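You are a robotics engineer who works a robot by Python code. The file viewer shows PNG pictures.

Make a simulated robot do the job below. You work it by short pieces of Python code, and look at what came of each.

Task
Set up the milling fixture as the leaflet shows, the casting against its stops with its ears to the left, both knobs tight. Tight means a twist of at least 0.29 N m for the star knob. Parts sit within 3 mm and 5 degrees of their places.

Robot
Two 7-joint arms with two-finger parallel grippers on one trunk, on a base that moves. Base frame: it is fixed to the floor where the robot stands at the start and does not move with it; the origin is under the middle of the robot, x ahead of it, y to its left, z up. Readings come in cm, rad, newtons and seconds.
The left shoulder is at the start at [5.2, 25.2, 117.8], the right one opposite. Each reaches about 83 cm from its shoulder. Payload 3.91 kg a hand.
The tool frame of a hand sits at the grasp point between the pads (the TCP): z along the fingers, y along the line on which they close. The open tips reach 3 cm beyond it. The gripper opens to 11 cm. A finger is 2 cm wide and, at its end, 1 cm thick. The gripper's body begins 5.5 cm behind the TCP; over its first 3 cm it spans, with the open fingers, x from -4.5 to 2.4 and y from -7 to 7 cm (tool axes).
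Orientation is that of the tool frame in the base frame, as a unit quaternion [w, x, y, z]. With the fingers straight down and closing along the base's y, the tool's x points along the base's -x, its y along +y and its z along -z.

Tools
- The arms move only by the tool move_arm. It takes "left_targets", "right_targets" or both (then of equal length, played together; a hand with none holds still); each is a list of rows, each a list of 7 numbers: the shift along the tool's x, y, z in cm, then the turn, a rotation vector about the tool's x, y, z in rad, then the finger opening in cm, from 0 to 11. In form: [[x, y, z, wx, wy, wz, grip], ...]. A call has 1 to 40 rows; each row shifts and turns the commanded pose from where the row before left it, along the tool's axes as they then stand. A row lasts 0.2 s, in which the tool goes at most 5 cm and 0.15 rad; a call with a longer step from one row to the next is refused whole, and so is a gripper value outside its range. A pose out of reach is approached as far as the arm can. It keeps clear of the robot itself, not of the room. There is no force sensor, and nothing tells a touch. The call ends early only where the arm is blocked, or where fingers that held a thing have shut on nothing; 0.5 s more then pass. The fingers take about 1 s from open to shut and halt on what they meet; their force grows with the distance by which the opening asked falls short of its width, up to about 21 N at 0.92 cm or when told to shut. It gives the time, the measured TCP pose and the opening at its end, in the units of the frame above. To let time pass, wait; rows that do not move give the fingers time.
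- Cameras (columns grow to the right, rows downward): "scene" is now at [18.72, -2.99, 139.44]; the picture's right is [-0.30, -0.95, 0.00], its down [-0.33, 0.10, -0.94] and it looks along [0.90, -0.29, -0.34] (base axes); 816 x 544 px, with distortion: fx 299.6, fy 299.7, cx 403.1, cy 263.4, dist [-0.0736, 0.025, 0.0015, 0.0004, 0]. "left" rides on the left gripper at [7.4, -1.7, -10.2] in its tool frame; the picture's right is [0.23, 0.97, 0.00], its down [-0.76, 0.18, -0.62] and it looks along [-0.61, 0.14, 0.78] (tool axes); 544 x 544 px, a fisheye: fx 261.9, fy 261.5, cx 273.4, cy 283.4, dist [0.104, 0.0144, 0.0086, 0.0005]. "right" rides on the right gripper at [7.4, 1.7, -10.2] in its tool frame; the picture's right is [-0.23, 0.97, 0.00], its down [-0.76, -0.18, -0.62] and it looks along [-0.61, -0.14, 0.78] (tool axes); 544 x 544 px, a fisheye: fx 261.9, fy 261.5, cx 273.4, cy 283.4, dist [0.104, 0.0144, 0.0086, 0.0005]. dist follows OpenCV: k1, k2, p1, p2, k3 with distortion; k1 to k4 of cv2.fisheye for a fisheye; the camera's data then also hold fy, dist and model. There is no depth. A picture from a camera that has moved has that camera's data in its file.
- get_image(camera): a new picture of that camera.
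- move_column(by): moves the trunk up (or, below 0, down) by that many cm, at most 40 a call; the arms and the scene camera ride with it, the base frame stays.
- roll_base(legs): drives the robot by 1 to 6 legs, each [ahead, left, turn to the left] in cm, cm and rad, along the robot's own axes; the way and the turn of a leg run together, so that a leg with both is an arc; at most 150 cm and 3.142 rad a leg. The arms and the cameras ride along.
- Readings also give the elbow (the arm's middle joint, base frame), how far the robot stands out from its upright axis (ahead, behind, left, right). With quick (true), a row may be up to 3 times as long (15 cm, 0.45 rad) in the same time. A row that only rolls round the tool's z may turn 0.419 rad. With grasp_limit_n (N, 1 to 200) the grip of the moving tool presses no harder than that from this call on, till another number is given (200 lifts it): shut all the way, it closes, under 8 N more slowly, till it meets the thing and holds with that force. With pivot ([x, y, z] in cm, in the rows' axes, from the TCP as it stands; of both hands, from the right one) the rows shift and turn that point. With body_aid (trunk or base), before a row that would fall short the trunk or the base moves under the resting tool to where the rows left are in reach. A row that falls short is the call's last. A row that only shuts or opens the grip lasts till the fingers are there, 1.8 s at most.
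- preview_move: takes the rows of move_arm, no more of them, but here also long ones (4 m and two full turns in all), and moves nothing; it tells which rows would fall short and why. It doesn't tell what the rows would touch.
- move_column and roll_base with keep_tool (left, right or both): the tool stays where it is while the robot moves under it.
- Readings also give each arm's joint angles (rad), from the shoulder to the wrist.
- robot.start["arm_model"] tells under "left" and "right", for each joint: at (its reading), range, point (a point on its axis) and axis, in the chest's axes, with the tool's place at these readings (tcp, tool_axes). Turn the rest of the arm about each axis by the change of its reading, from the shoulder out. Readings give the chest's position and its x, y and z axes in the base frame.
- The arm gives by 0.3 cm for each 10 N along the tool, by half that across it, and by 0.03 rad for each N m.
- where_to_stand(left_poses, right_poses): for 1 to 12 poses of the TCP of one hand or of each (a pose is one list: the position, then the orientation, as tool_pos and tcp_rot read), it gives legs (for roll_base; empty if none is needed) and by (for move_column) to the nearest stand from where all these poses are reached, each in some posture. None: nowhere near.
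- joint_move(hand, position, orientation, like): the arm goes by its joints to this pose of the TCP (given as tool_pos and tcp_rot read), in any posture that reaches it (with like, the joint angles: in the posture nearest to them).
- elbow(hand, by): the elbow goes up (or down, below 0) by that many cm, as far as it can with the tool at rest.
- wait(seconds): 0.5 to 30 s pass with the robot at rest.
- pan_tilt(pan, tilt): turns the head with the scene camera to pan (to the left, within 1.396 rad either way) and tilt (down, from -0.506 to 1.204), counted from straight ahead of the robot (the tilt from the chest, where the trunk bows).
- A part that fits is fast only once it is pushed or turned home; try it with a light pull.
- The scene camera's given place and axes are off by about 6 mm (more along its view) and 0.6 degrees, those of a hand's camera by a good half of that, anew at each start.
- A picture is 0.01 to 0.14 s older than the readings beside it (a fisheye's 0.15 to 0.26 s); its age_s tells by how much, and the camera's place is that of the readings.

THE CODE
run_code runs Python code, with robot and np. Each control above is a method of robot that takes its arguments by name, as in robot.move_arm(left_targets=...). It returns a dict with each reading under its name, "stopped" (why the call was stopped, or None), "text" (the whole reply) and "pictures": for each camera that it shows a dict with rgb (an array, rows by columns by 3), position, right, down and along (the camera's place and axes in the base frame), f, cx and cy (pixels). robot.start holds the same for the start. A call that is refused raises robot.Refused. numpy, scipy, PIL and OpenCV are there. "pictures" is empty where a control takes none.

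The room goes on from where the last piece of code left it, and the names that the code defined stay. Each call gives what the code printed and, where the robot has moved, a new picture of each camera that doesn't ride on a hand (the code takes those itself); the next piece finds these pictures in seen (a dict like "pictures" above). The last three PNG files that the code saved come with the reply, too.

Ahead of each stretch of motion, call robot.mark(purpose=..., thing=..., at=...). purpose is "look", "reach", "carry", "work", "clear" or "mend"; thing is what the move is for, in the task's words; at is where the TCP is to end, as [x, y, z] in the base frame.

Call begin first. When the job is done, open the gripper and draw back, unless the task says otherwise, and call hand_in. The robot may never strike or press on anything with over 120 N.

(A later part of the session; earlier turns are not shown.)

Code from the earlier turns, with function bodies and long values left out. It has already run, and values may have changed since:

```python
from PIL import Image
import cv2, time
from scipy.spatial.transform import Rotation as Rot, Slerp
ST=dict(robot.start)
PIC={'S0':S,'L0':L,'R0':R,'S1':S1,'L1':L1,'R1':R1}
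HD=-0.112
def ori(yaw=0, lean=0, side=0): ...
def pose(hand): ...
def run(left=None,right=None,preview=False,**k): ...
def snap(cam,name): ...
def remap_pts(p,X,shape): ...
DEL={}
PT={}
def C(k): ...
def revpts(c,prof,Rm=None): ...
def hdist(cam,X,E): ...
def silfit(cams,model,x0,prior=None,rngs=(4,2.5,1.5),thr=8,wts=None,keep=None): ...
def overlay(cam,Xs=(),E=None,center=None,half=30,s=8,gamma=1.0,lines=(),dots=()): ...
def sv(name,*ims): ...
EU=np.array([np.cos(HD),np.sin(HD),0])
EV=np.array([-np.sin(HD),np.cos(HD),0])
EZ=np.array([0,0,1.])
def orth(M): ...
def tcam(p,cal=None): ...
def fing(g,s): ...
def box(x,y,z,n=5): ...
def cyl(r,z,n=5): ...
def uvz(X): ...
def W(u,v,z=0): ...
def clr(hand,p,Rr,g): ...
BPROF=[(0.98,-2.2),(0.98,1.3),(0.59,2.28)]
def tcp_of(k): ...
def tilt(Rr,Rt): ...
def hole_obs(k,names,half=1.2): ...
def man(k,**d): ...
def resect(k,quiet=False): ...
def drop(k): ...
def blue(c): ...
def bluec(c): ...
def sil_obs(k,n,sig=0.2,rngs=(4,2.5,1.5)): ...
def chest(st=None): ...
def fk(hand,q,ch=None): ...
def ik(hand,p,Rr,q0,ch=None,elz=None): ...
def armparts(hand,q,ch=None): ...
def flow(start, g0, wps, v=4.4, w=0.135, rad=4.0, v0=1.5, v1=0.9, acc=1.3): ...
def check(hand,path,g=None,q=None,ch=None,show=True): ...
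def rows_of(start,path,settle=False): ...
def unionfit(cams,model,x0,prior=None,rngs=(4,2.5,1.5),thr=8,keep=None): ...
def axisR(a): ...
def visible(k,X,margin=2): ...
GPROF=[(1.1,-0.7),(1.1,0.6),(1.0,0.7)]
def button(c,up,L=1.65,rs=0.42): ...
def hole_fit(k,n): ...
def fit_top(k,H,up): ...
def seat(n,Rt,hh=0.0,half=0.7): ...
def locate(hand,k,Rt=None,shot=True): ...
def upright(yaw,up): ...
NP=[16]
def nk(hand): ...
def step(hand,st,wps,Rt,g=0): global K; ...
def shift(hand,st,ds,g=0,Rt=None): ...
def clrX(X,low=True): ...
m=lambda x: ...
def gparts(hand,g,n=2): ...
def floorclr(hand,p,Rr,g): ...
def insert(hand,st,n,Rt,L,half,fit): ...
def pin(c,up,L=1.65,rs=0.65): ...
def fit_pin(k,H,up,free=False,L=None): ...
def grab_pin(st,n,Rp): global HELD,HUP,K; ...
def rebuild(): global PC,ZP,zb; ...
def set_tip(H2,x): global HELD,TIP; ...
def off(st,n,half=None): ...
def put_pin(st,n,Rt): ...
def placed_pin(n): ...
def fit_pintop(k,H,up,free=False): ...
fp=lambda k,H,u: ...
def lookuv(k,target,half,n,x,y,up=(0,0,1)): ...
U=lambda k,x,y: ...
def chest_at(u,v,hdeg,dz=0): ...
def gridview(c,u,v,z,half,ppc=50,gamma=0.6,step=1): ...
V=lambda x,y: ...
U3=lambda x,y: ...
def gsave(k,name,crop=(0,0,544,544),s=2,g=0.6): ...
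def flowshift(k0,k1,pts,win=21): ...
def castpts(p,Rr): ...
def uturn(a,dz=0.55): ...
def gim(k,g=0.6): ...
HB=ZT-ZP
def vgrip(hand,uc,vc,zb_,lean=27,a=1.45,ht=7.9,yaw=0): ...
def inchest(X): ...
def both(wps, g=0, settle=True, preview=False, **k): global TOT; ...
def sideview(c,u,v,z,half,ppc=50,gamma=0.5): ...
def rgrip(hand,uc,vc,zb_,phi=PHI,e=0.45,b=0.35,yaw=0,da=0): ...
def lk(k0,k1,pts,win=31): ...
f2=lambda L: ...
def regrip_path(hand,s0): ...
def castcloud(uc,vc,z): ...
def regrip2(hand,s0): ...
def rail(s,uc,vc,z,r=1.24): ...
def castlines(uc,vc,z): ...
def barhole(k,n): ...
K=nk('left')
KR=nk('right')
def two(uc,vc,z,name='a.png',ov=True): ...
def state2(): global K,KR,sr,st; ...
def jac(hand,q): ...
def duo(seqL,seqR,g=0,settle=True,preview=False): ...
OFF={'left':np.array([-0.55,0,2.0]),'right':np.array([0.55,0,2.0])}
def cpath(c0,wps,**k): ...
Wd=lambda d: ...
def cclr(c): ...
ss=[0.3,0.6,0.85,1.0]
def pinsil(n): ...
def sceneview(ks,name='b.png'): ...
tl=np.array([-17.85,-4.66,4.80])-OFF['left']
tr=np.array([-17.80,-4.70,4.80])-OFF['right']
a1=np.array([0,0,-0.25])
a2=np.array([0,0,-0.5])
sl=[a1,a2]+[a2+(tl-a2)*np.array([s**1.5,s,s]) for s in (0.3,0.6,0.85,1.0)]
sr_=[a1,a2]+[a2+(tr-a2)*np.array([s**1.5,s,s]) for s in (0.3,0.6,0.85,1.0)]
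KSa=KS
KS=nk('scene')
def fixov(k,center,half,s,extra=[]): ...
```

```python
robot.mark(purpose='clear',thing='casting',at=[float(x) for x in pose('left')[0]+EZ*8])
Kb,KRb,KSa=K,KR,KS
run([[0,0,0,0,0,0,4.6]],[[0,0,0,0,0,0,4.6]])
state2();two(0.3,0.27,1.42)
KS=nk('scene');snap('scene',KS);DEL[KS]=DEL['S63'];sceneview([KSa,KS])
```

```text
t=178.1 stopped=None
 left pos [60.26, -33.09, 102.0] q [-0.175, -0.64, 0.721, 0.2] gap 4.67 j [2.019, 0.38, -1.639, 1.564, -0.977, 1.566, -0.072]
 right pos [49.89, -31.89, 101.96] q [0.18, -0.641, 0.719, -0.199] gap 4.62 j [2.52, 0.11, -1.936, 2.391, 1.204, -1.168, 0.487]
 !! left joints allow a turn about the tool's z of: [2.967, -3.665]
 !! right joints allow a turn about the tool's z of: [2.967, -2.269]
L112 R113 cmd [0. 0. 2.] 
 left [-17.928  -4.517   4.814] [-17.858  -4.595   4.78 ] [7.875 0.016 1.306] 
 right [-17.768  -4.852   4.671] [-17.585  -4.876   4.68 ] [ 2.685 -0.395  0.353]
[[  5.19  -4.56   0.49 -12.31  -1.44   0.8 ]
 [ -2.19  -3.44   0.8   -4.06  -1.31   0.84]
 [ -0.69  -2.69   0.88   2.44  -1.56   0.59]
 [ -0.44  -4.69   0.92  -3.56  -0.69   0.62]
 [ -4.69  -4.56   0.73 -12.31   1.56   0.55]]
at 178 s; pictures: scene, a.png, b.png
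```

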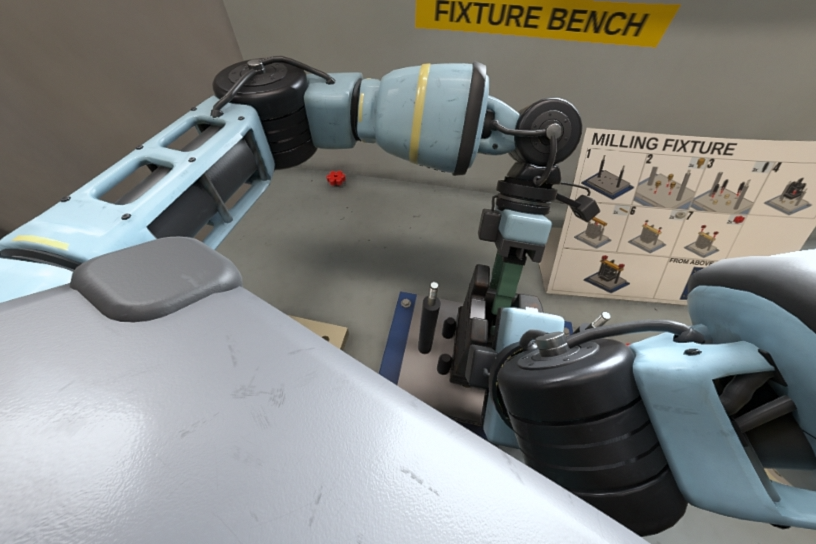

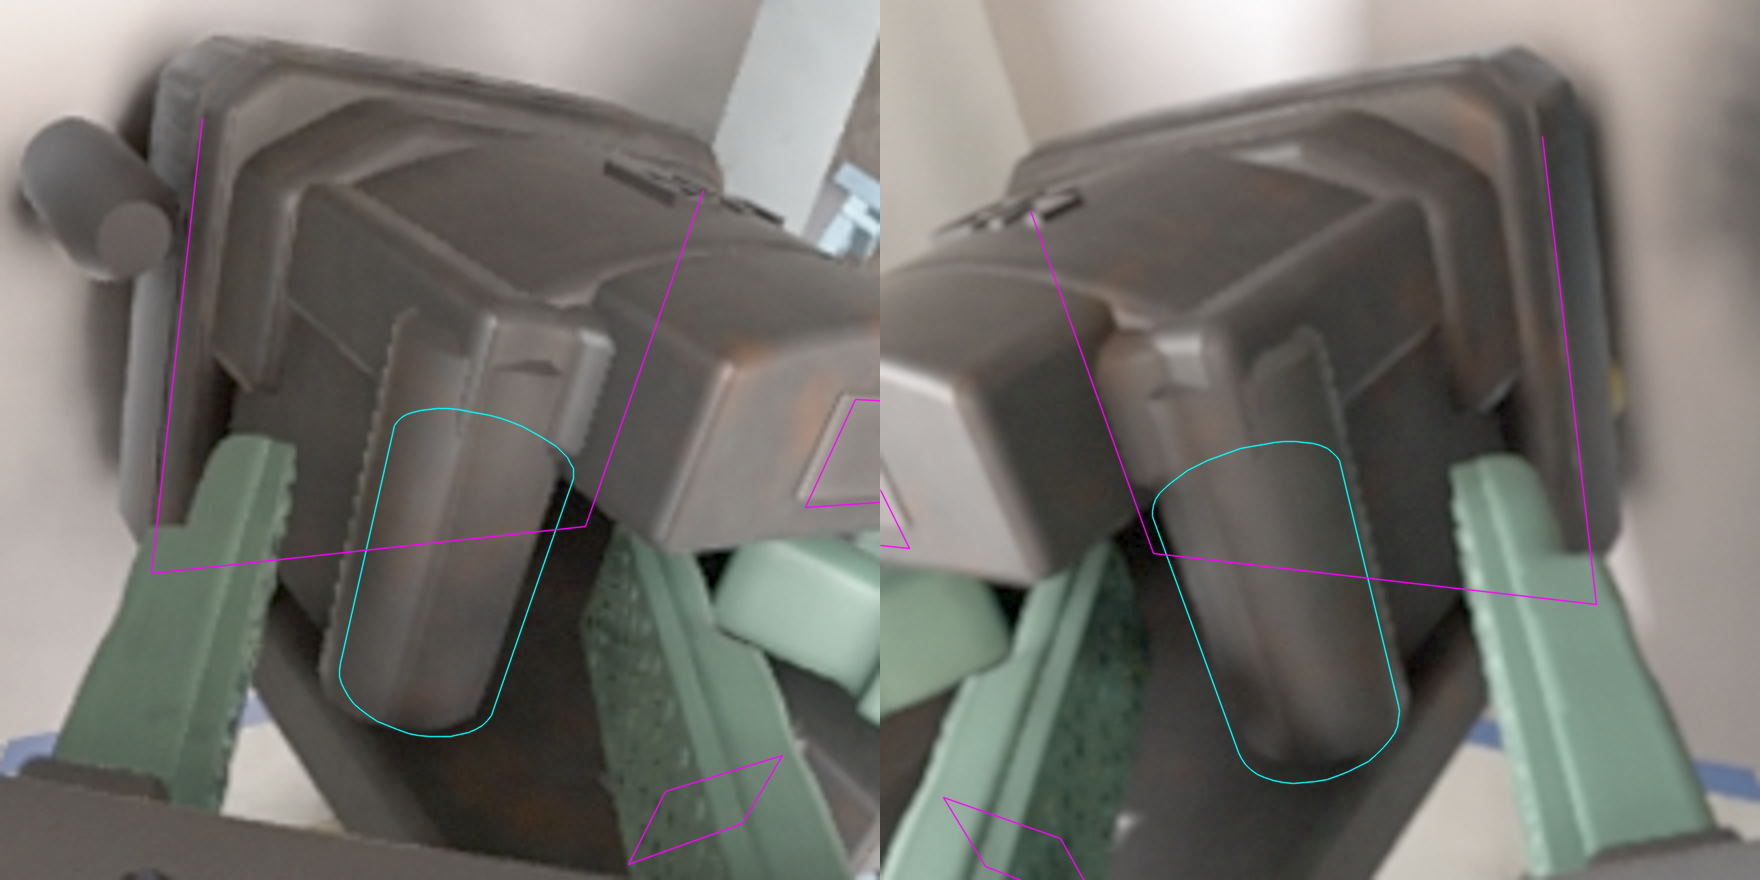

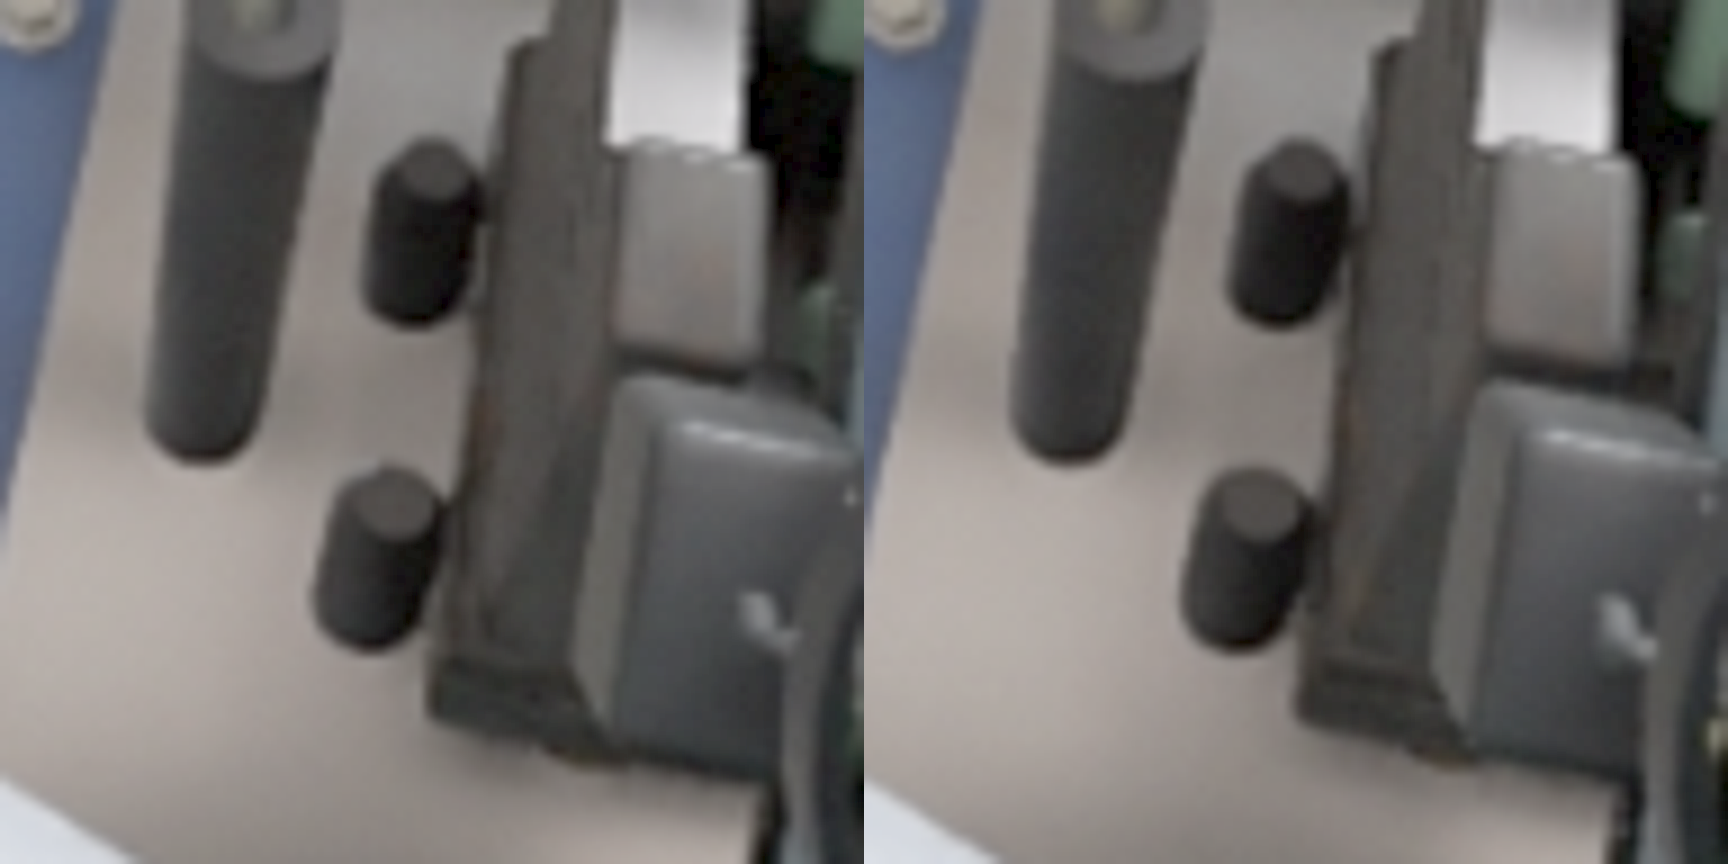

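```python
def sideview(k,u,v,z,half,n=800,gamma=0.6,stp=0.5):
    # picture resampled on the vertical plane through (u,v) that faces the camera
    c=C(k);T=W(u,v,z);a=T-c['position'];a[2]=0;a/=np.linalg.norm(a);rt=np.cross(a,EZ)
    s=(np.arange(n)+.5)/n*2*half-half;U,V=np.meshgrid(s,s);X=T+U.reshape(-1,1)*rt-V.reshape(-1,1)*EZ
    im=np.ascontiguousarray((255*(remap_pts(c,X,(n,n))/255.)**gamma).astype(np.uint8));o=im.copy()
    for zz in np.arange(np.ceil((z-half)/stp)*stp,z+half,stp):
        y=int((z+half-zz)*n/2/half);cv2.line(o,(0,y),(n,y),(0,255,255),1)
        for q in (im,o): cv2.putText(q,'%g'%zz,(2,y-2),0,0.5,(255,0,0),1)
    for xx in np.arange(-np.floor(half/stp)*stp,half,stp):
        x=int((xx+half)*n/2/half);cv2.line(o,(x,0),(x,n),(0,255,255),1)
        for q in (im,o): cv2.putText(q,'%g'%xx,(x+2,14),0,0.5,(255,0,0),1)
    return (0.7*im+0.3*o).astype(np.uint8)
Image.fromarray(np.hstack([sideview(k,0,-9.48,16,2.6) for k in ('L112','R113')])).save('a.png')
print([ (k,np.round(uvz(C(k)['position']),1)) for k in PIC if k[0]=='R'])
Image.fromarray(np.hstack([gridview(C(k),-2,-33,-2.5,(13,15),ppc=30) for k in ('R58','R76')])).save('b.png')
DEL['tmpS']=DEL['S63']
Image.fromarray(overlay(C('tmpS'),[],center=(710,430),half=105,s=6,gamma=0.8)).save('c.png')
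```

```text
[('R0', array([-30.1,   3. ,  43.5])), ('R1', array([-23. , -26.1,  43.5])), ('R2', array([  8.8, -37.6,  20.2])), ('R58', array([ -4.3, -40.2,  19.6])), ('R76', array([-12.3, -18.8,  36.2])), ('R77', array([ 0.9,  2.6, 19.9])), ('R79', array([ 4.8,  2.7, 13.1])), ('R81', array([ 4.8,  2.7, 13.1])), ('R84', array([ 5. ,  2.6, 14.2])), ('R86', array([ 5. ,  2.6, 14.2])), ('R88', array([ 4.4,  7.4, 14.1])), ('R90', array([ 5.5, -1.7, 19. ])), ('R92', array([ 6.1, -1.8, 15.2])), ('R94', array([ 5.9, -1.7, 15.3])), ('R96', array([ 6.4, -1.9, 16.2])), ('R98', array([ 6.5, -1.8, 17. ])), ('R100', array([ 3.3, -5.8, 25. ])), ('R102', array([-11.8,  -7.4,  25.2])), ('R104', array([-12.2,  -7.2,  21.1])), ('R107', array([-11.4,  -6.6,  20.8])), ('R110', array([-11.8,  -6.6,  20.3])), ('R113', array([-11.9,  -6.6,  19.9]))]
at 178 s; pictures: a.png, b.png, c.png
```

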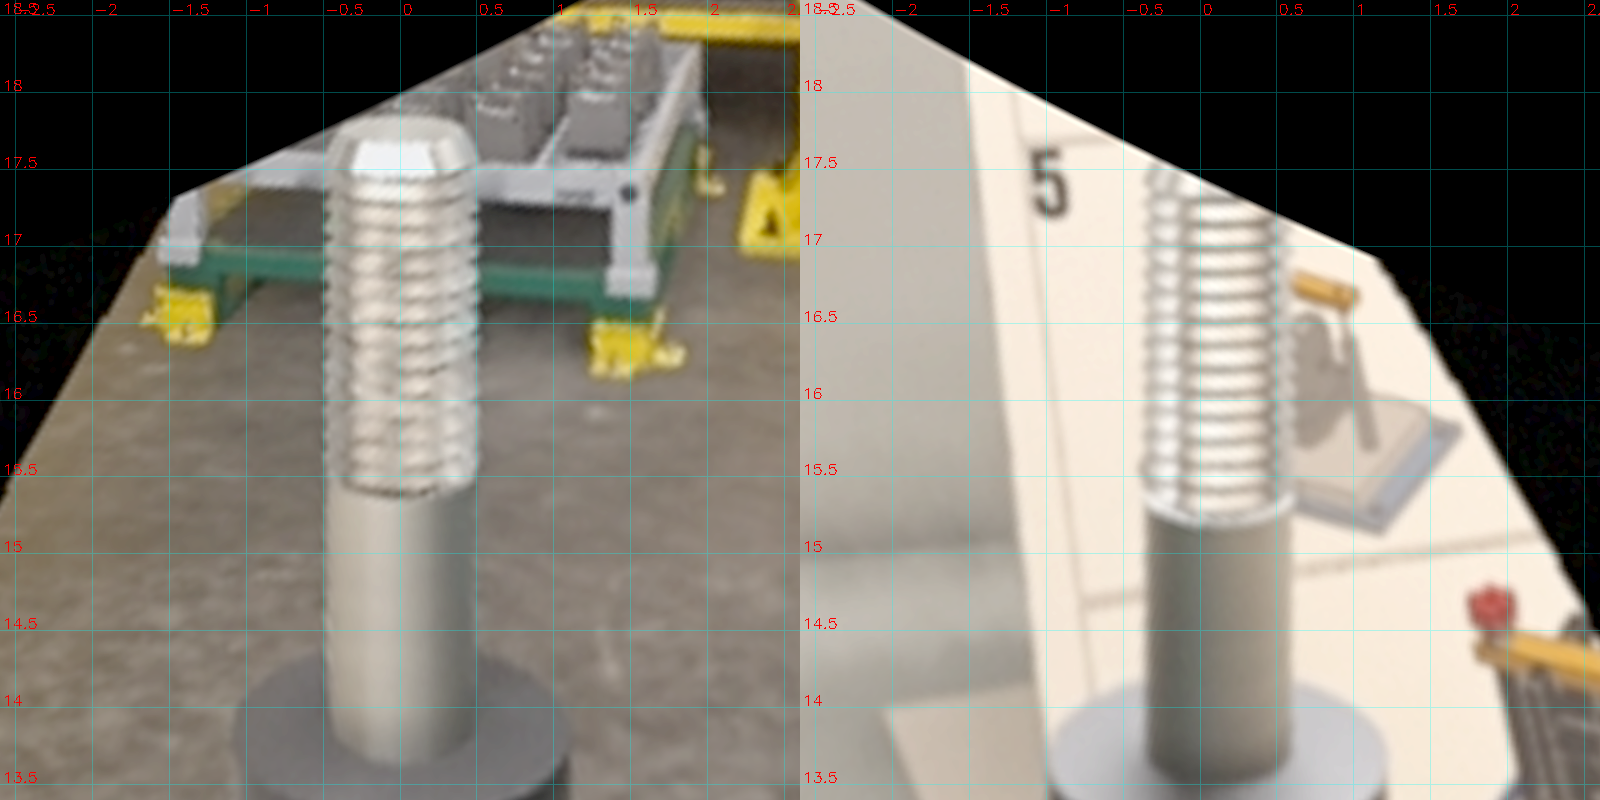

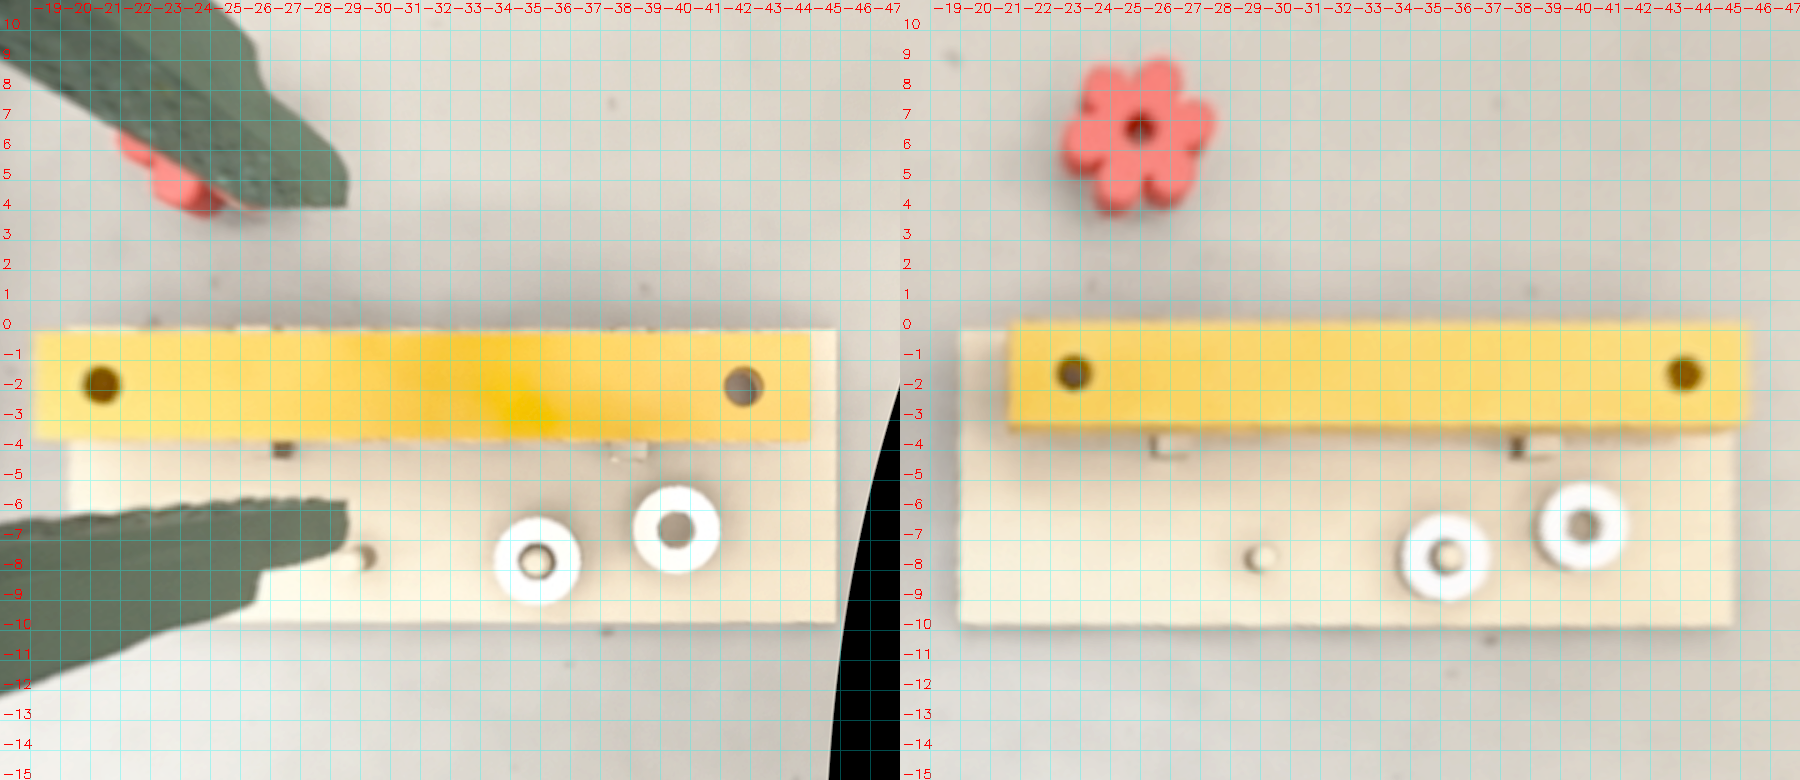

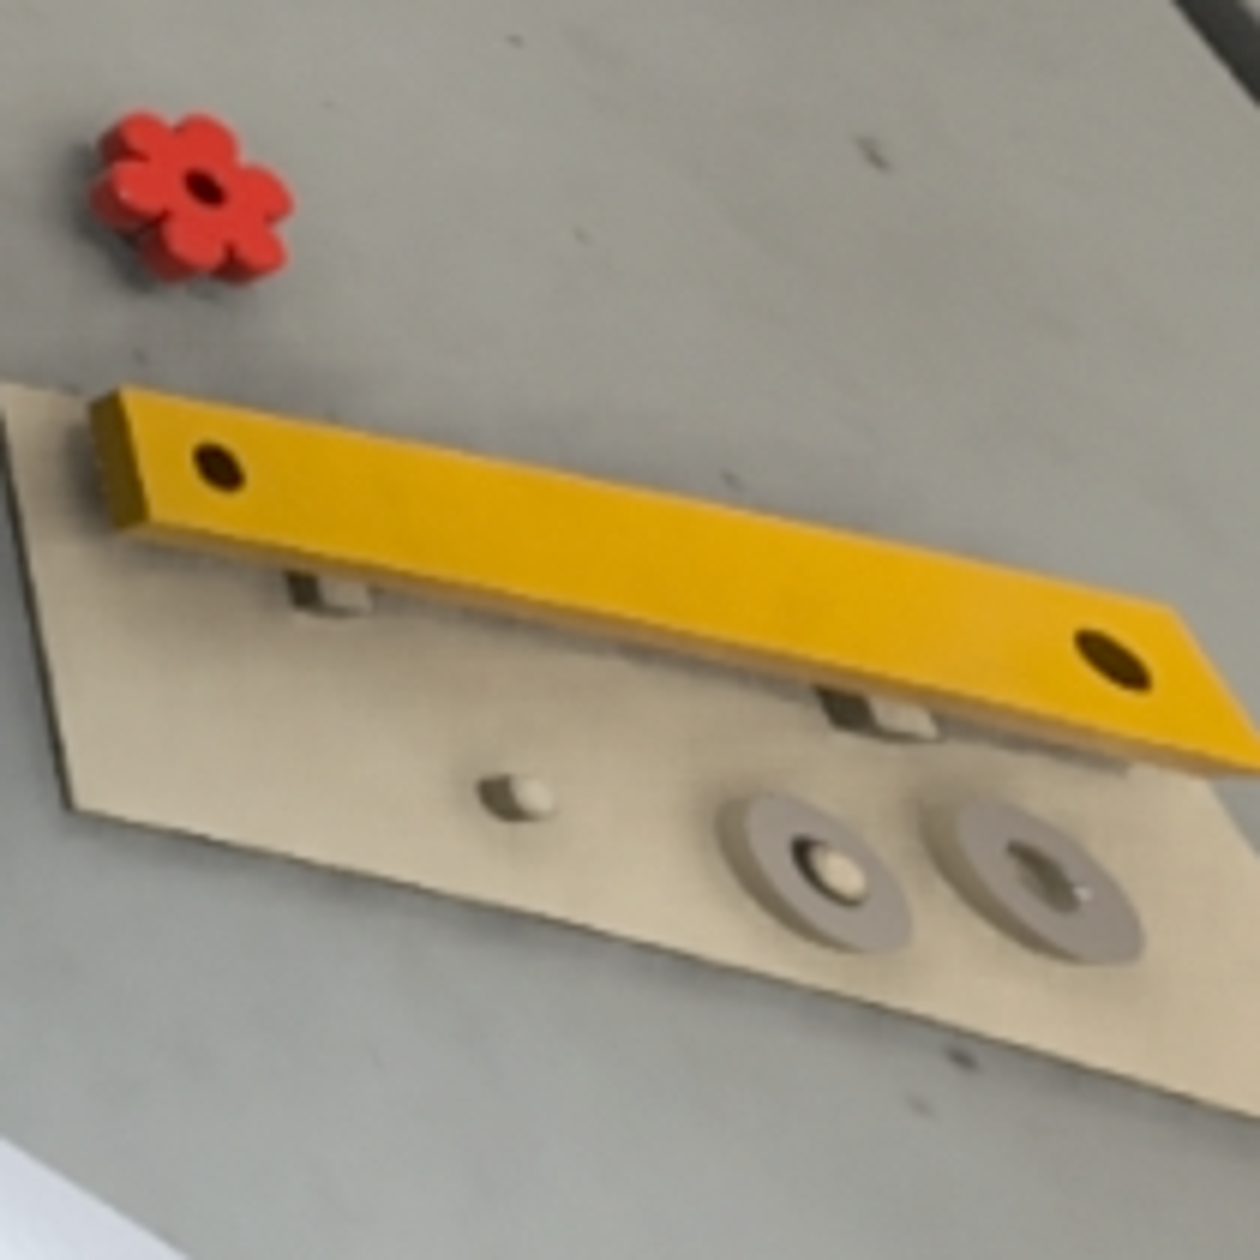

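```python
ql=np.array(ST['left_joint angles']);qr=np.array(ST['right_joint angles'])
for lean in (0,4,8,12,15):
    Rr=ori(0,lean,0);p=W(42.1,40.0,-1.5)-Rr.apply([0,0,2.0]);q,e=ik('left',p,Rr,ql)
    X=np.vstack([Rr.apply(np.vstack(gparts('left',6,5)))+p]+armparts('left',q,None))
    print(lean,np.round(q,2),round(e,2),'umax',((X-W(0,0,0))@EU).max())
print('shoulders',uvz(fk('left',ql)[2][1]),uvz(fk('right',qr)[2][1]))
for nm,p,yaw in (('bar',W(-2.1,-33,1.0),90),('barput',W(0,0,21),90),('wash',W(-7.6,-36,0.3),90),('knob',W(5.8,-25.8,0.5),90),('kR',W(0,-9.48,23),90),('kL',W(0,9.48,23),90)):
    q,e=ik('right',p,ori(yaw,0,0),qr);print(nm,np.round(q,2),round(e,2),uvz(fk('right',q)[2][3]))
q,e=ik('left',W(0,9.48,23),ori(90,0,0),ql);print('left kL',np.round(q,2),e,uvz(fk('left',q)[2][3]))
Image.fromarray(np.hstack([overlay(C(KS),[],center=(335,178),half=40,s=10,gamma=0.8),gridview(C(KS),42,40,HB,8,ppc=50)])).save('a.png')
```

```text
0 [ 1.8   0.66 -1.56  0.46 -1.57  1.37 -2.98] 1.58 umax 46.90000000000001
4 [ 1.8   0.68 -1.56  0.49 -1.57  1.33 -2.98] 0.61 umax 46.0658646730883
8 [ 1.87  0.74 -1.81  0.6  -1.39  1.21 -2.94] 0.0 umax 45.51240805213659
12 [ 1.89  0.82 -1.82  0.78 -1.45  1.12 -2.84] 0.0 umax 44.942326522168955
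15 [ 1.9   0.87 -1.84  0.88 -1.49  1.06 -2.77] 0.0 umax 44.505523380031924
shoulders [-22.623  32.724  28.583] [-39.475 -14.776  28.578]
bar [ 2.23  0.92 -2.19  1.89  1.61 -1.14 -1.  ] 0.0 [-27.225 -45.576  32.784]
barput [ 2.34  0.2  -1.61  1.84  1.94 -1.51 -0.29] 0.0 [-11.607 -28.592  40.78 ]
wash [ 2.32  1.09 -2.31  2.01  1.54 -1.12 -1.04] 0.0 [-33.008 -47.296  32.703]
knob [ 2.1   0.63 -2.04  1.67  1.65 -1.18 -0.92] 0.0 [-18.597 -40.741  31.094]
kR [ 2.39  0.45 -1.64  1.91  1.97 -1.56 -0.48] 0.0 [-16.561 -35.519  41.269]
kL [ 2.34 -0.07 -1.52  1.63  1.95 -1.57 -0.2 ] 0.0 [ -8.909 -20.058  40.998]
left kL [ 2.36  0.6  -1.54  2.18 -1.15  1.59  0.35] 0.00014228346002177113 [ 8.081 39.216 40.072]
at 178 s; pictures: a.png
```

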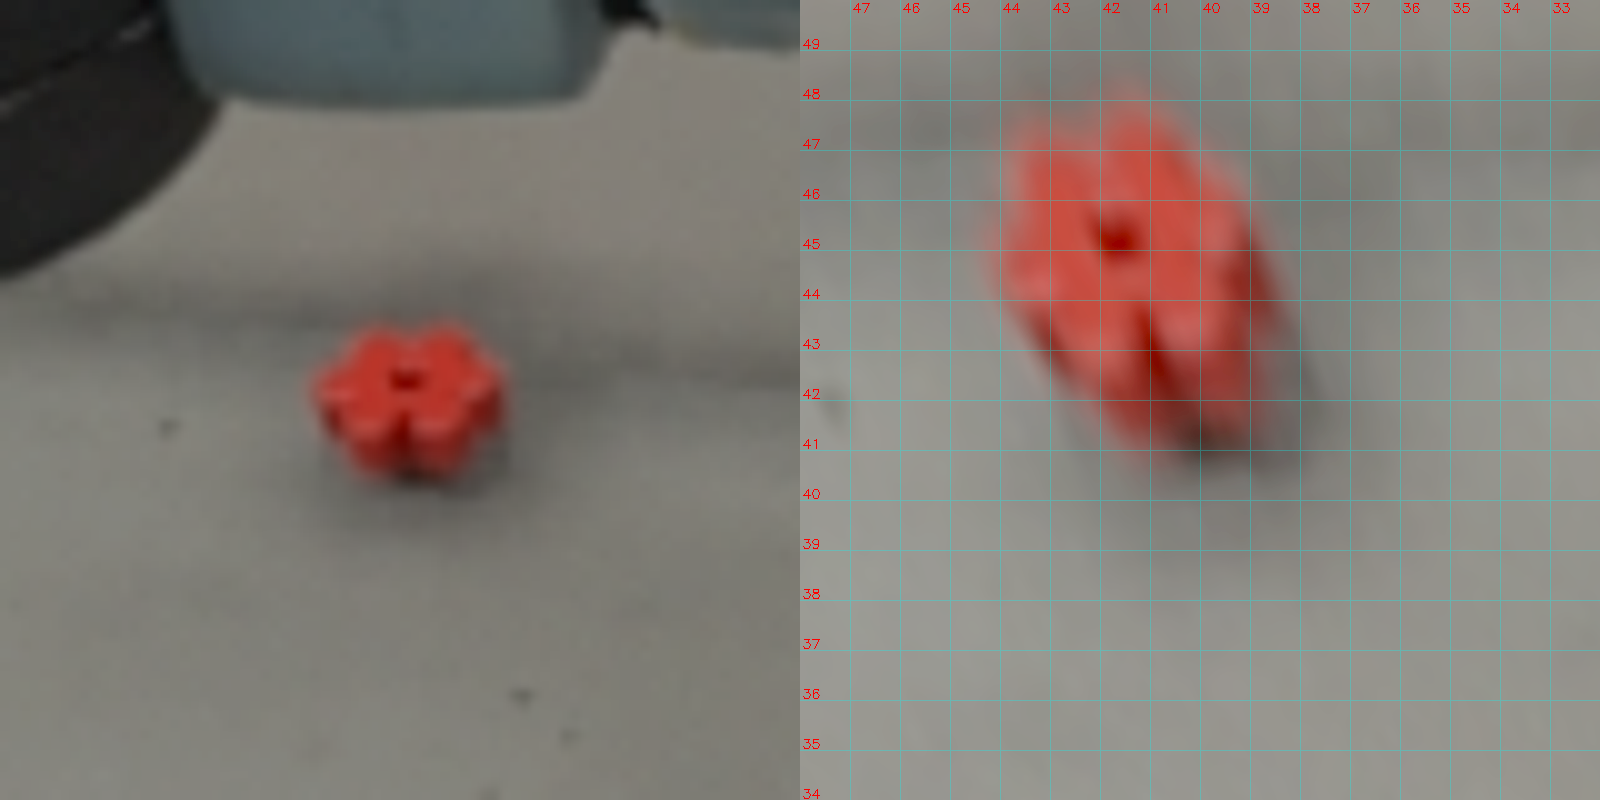

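```python
from scipy.spatial import cKDTree
CC=cKDTree(castcloud(0.3,0.27,1.42))
def castclr(hand,path,g=None): return np.round([CC.query(Rr.apply(np.vstack(gparts(hand,gg if g is None else g,9)))+p)[0].min() for p,Rr,gg in path],1)
def umax(hand,path):
    q=np.array(ST[hand+'_joint angles']);o=[]
    for p,Rr,g in path:
        q,e=ik(hand,p,Rr,q);X=np.vstack([Rr.apply(np.vstack(gparts(hand,g,5)))+p]+armparts(hand,q,None));o.append(((X-W(0,0,0))@EU).max())
    return np.round(o,1)
def mix(Ra,Rb,s): return Ra*Rot.from_rotvec((Ra.inv()*Rb).as_rotvec()*s)
st=tcp_of('L112');sr=tcp_of('R113');print(uvz(st[0]),uvz(sr[0]))
RKL=ori(0,11,0);RB=ori(90,0,0)
pKL=W(42.0,40.0,-1.5)-RKL.apply([0,0,7.0])
pl=flow(st,4.6,[(st[0]+EU*0.8+EZ*2.0,st[1],4.6),(st[0]+EU*1.8+EZ*5.5,st[1],4.6),(W(15,6,20),mix(st[1],RKL,0.15),4.6),(pKL+EZ*4-EU*2-EV*2,mix(st[1],RKL,0.95),7),(pKL,RKL,7)],rad=4,v0=1.0,acc=1.0)
pr=flow(sr,4.6,[(sr[0]-EU*0.8+EZ*2.0,sr[1],4.6),(sr[0]-EU*1.5+EZ*5.0,mix(sr[1],RB,0.1),4.6),(W(-7.8,-8,18),mix(sr[1],RB,0.5),4.6),(W(-6,-20,16),mix(sr[1],RB,0.85),5),(W(-2.14,-32.7,10),RB,5.2),(W(-2.14,-32.7,5.5),RB,5.2)],rad=4,v=3.6,v0=1.0,acc=1.0)
for hand,p_ in (('left',pl),('right',pr)):
    check(hand,p_);print(' cast',castclr(hand,p_))
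print(umax('left',pl))
run(rows_of(st,pl,True),rows_of(sr,pr,True),preview=True)
```

```text
[ 5.566  0.709 12.714] [-5.018  0.701 12.54 ]
n 18 hand [ 4.8  6.7  7.5  7.8 10.1 12.4 15.1 18.5 21.6 22.3 23.5 25.6 28.5 31.7 34.9 37.1 38.1 38.7] 
 arm [12.8 14.2 16.2 18.3 20.1 21.4 22.5 23.4 24.2 24.9 25.4 26.  26.3 26.5 26.6 26.4 26.2 26.1] 
 ikerr 0.00 q [ 1.918  0.89  -1.662  0.898 -1.582  1.277 -2.781] elbow [ 67.2    13.393 116.683]
 cast [ 0.7  0.8  1.   2.4  5.2  8.9 13.1 17.4 18.6 19.9 21.9 24.5 27.6 31.3 35.1 37.5 38.8 39.4]
n 15 hand [ 6.8  7.   7.4  4.7  3.   2.7  4.3  6.8  8.4 10.7 13.6 16.2 17.7 17.7 17.7] 
 arm [15.5 17.3 19.2 19.  18.1 17.3 17.1 17.5 17.7 17.8 18.5 19.9 20.3 19.7 19.4] 
 ikerr 0.00 q [ 2.295  0.947 -2.127  1.923  1.662 -1.243 -1.005] elbow [ 21.315 -75.398 123.483]
 cast [ 0.6  0.7  1.9  2.2  3.3  6.3  9.7 12.6 14.7 17.  19.7 22.4 23.9 23.9 23.9]
[21.4 22.  23.3 25.8 28.3 30.1 31.4 32.5 33.4 34.4 35.3 36.6 38.4 40.3 42.  43.1 43.7 44. ]
20 rows: every row is in reach
at 178 s; pictures: scene
```

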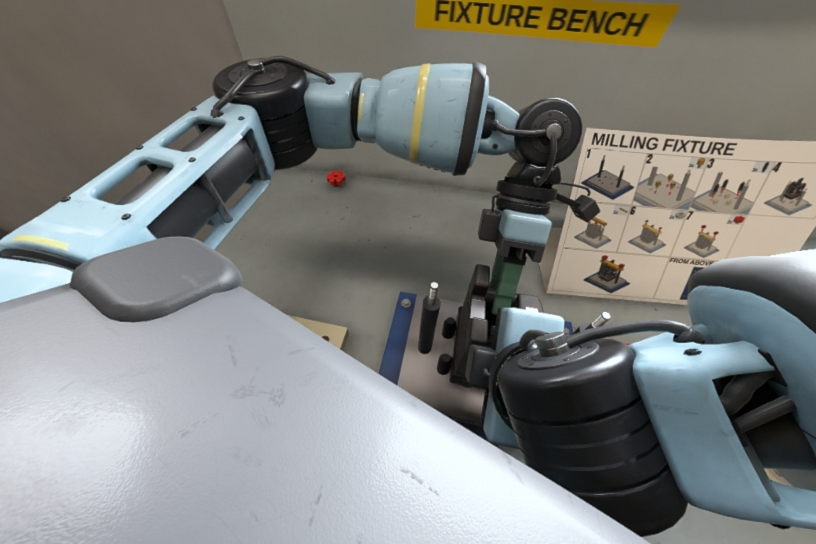

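```python
pl=flow(st,4.6,[(st[0]+EU*0.8+EZ*2.0,st[1],4.6),(st[0]+EU*3+EZ*6.5,st[1],4.6),(W(16,6,20),mix(st[1],RKL,0.15),4.6),(pKL+EZ*4-EU*2-EV*2,mix(st[1],RKL,0.95),7),(pKL,RKL,7)],rad=4,v0=1.0,acc=1.0)
pr=flow(sr,4.6,[(sr[0]-EU*0.8+EZ*2.0,sr[1],4.6),(sr[0]-EU*1.7+EZ*5.5,mix(sr[1],RB,0.1),4.6),(W(-7.8,-8,18.5),mix(sr[1],RB,0.5),4.6),(W(-6,-20,16),mix(sr[1],RB,0.85),5),(W(-2.14,-32.7,10),RB,5.2),(W(-2.14,-32.7,5.5),RB,5.2)],rad=4,v=3.4,v0=0.9,acc=0.8)
print(castclr('left',pl),castclr('right',pr));check('right',pr)
robot.mark(purpose='reach',thing='clamp bar',at=[float(x) for x in W(-2.14,-32.7,1.1)])
run(rows_of(st,pl,True),rows_of(sr,pr,True))
def shots(hands=('left','right','scene')):
    global K,KR,KS
    if 'left' in hands: K=nk('left');snap('left',K)
    if 'right' in hands: KR=nk('right');snap('right',KR)
    if 'scene' in hands: KS=nk('scene');snap('scene',KS);DEL[KS]=DEL['S63']
    print(K,KR,KS)
def pair(name='a.png'): Image.fromarray(np.hstack([PIC[K]['rgb'],PIC[KR]['rgb']])).resize((1904,952),Image.BICUBIC).save(name)
shots();pair()
```

```text
[ 0.7  0.8  1.3  2.7  4.9  8.  11.6 15.6 18.5 19.5 20.8 22.8 25.3 28.2 31.8 35.3 37.6 38.8 39.4] [ 0.5  0.7  1.5  2.6  2.7  4.1  6.6  9.5 12.4 14.1 16.1 18.3 20.7 23.  23.9 23.9 23.9]
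n 17 hand [ 6.6  6.9  7.5  6.4  4.   3.   2.9  4.2  6.7  7.8  9.7 12.1 14.6 16.8 17.7 17.7 17.7] 
 arm [15.3 16.8 18.8 20.  19.2 18.3 17.6 17.3 17.5 17.7 17.7 18.1 19.  20.2 20.2 19.7 19.4] 
 ikerr 0.00 q [ 2.29   0.949 -2.121  1.923  1.659 -1.246 -1.005] elbow [ 21.291 -75.42  123.389]
t=182.4 stopped=None
 left pos [99.8, 1.91, 94.62] q [0.095, 0.055, 0.994, -0.005] gap 6.93 j [1.96, 0.88, -1.754, 0.89, -1.524, 1.25, -2.779]
 right pos [48.81, -65.26, 95.16] q [0.0, -0.667, 0.745, 0.0] gap 5.24 j [2.3, 0.955, -2.124, 1.93, 1.663, -1.25, -1.005]
 !! left joints allow a turn about the tool's z of: [0.175, -5.76]
 !! right joints allow a turn about the tool's z of: [4.014, -1.92]
L115 R116 S117
at 182 s; pictures: scene, a.png
```

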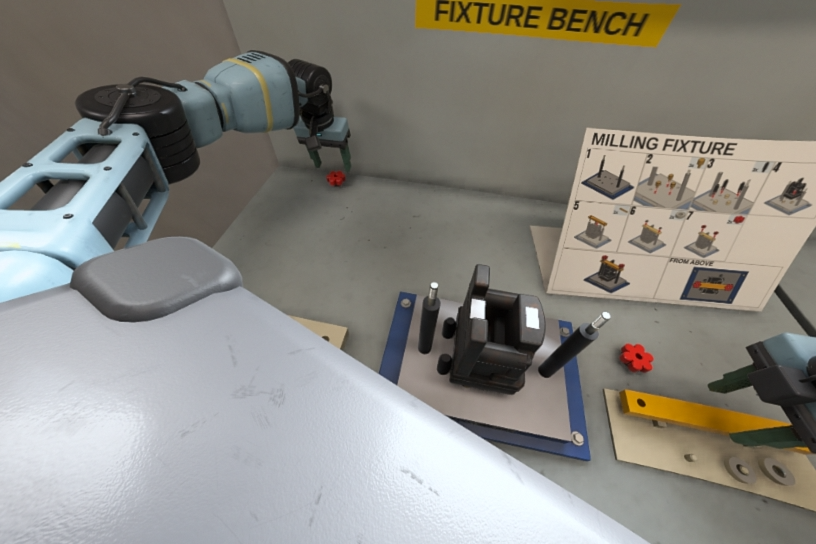

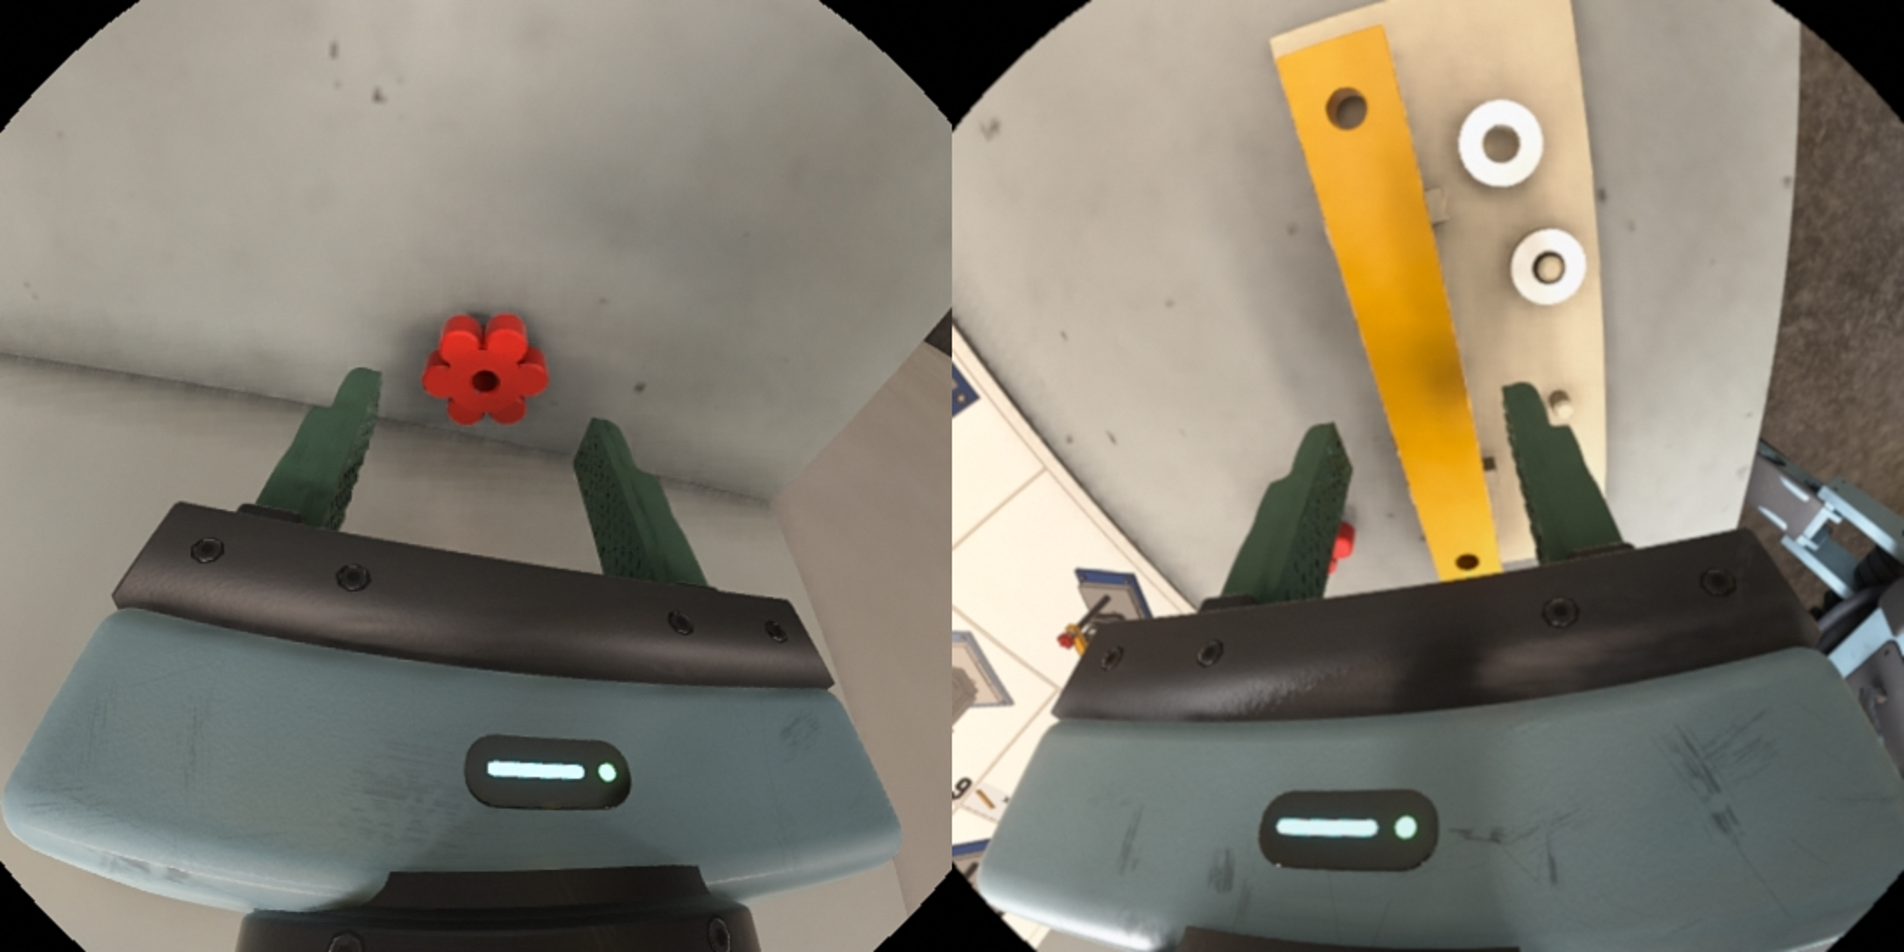

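```python
print(barhole(KR,'barL'),barhole(KR,'barR'));resect(KR);print(barhole(KR,'barL'),barhole(KR,'barR'));resect(KR)
sr=tcp_of(KR);print(uvz(sr[0]),tilt(sr[1],RB),uvz(pose('right')[0]))
def barbox(x):
    B=box((-x[2]/2,x[2]/2),(-x[3]/2,x[3]/2),(-x[4],0),2);Rz=Rot.from_euler('z',HD+x[5]);return Rz.apply(B)+W(x[0],x[1],-0.025)
def boxlines(X,n=20):
    L=[]
    for i in range(8):
        for j in range(i+1,8):
            if bin(i^j).count('1')==1: L.append(np.linspace(X[i],X[j],n))
    return L
xb=[-2.137,-33.0,3.2,23.0,1.6,-0.0024]
a=overlay(C('tmpS'),[],lines=boxlines(barbox(xb)),center=(650,410),half=40,s=10,gamma=0.8)
b=gridview(C(KR),-4,-38,-0.025,8,ppc=50)
Image.fromarray(np.hstack([a,b])).save('a.png')
st=tcp_of(K);print(uvz(st[0]),tilt(st[1],RKL),uvz(pose('left')[0]))
Image.fromarray(np.hstack([gridview(C(K),42,40,-0.8,4,ppc=100),gridview(C(K),42,40,HB,8,ppc=50)])).save('b.png')
Image.fromarray(overlay(C(KS),[],center=(490,340),half=75,s=9,gamma=0.6)).save('c.png')
```

```text
(np.float64(1.12), np.float64(0.04)) (np.float64(1.2), np.float64(0.05))
R116 del [ 0.035 -0.044  0.083] [ 0.212 -0.507 -0.861] res {'barL': 0.06, 'barR': 0.03}
(np.float64(1.13), np.float64(0.04)) (np.float64(1.2), np.float64(0.05))
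R116 del [ 0.035 -0.044  0.083] [ 0.213 -0.507 -0.874] res {'barL': 0.06, 'barR': 0.03}
[ -2.158 -32.76    5.792] [-0.753 -1.6    0.029] [ -2.19  -32.652   5.81 ]
[40.956 39.726  5.21 ] [2.454 4.809 2.545] [40.974 39.796  5.27 ]
at 182 s; pictures: a.png, b.png, c.png
```

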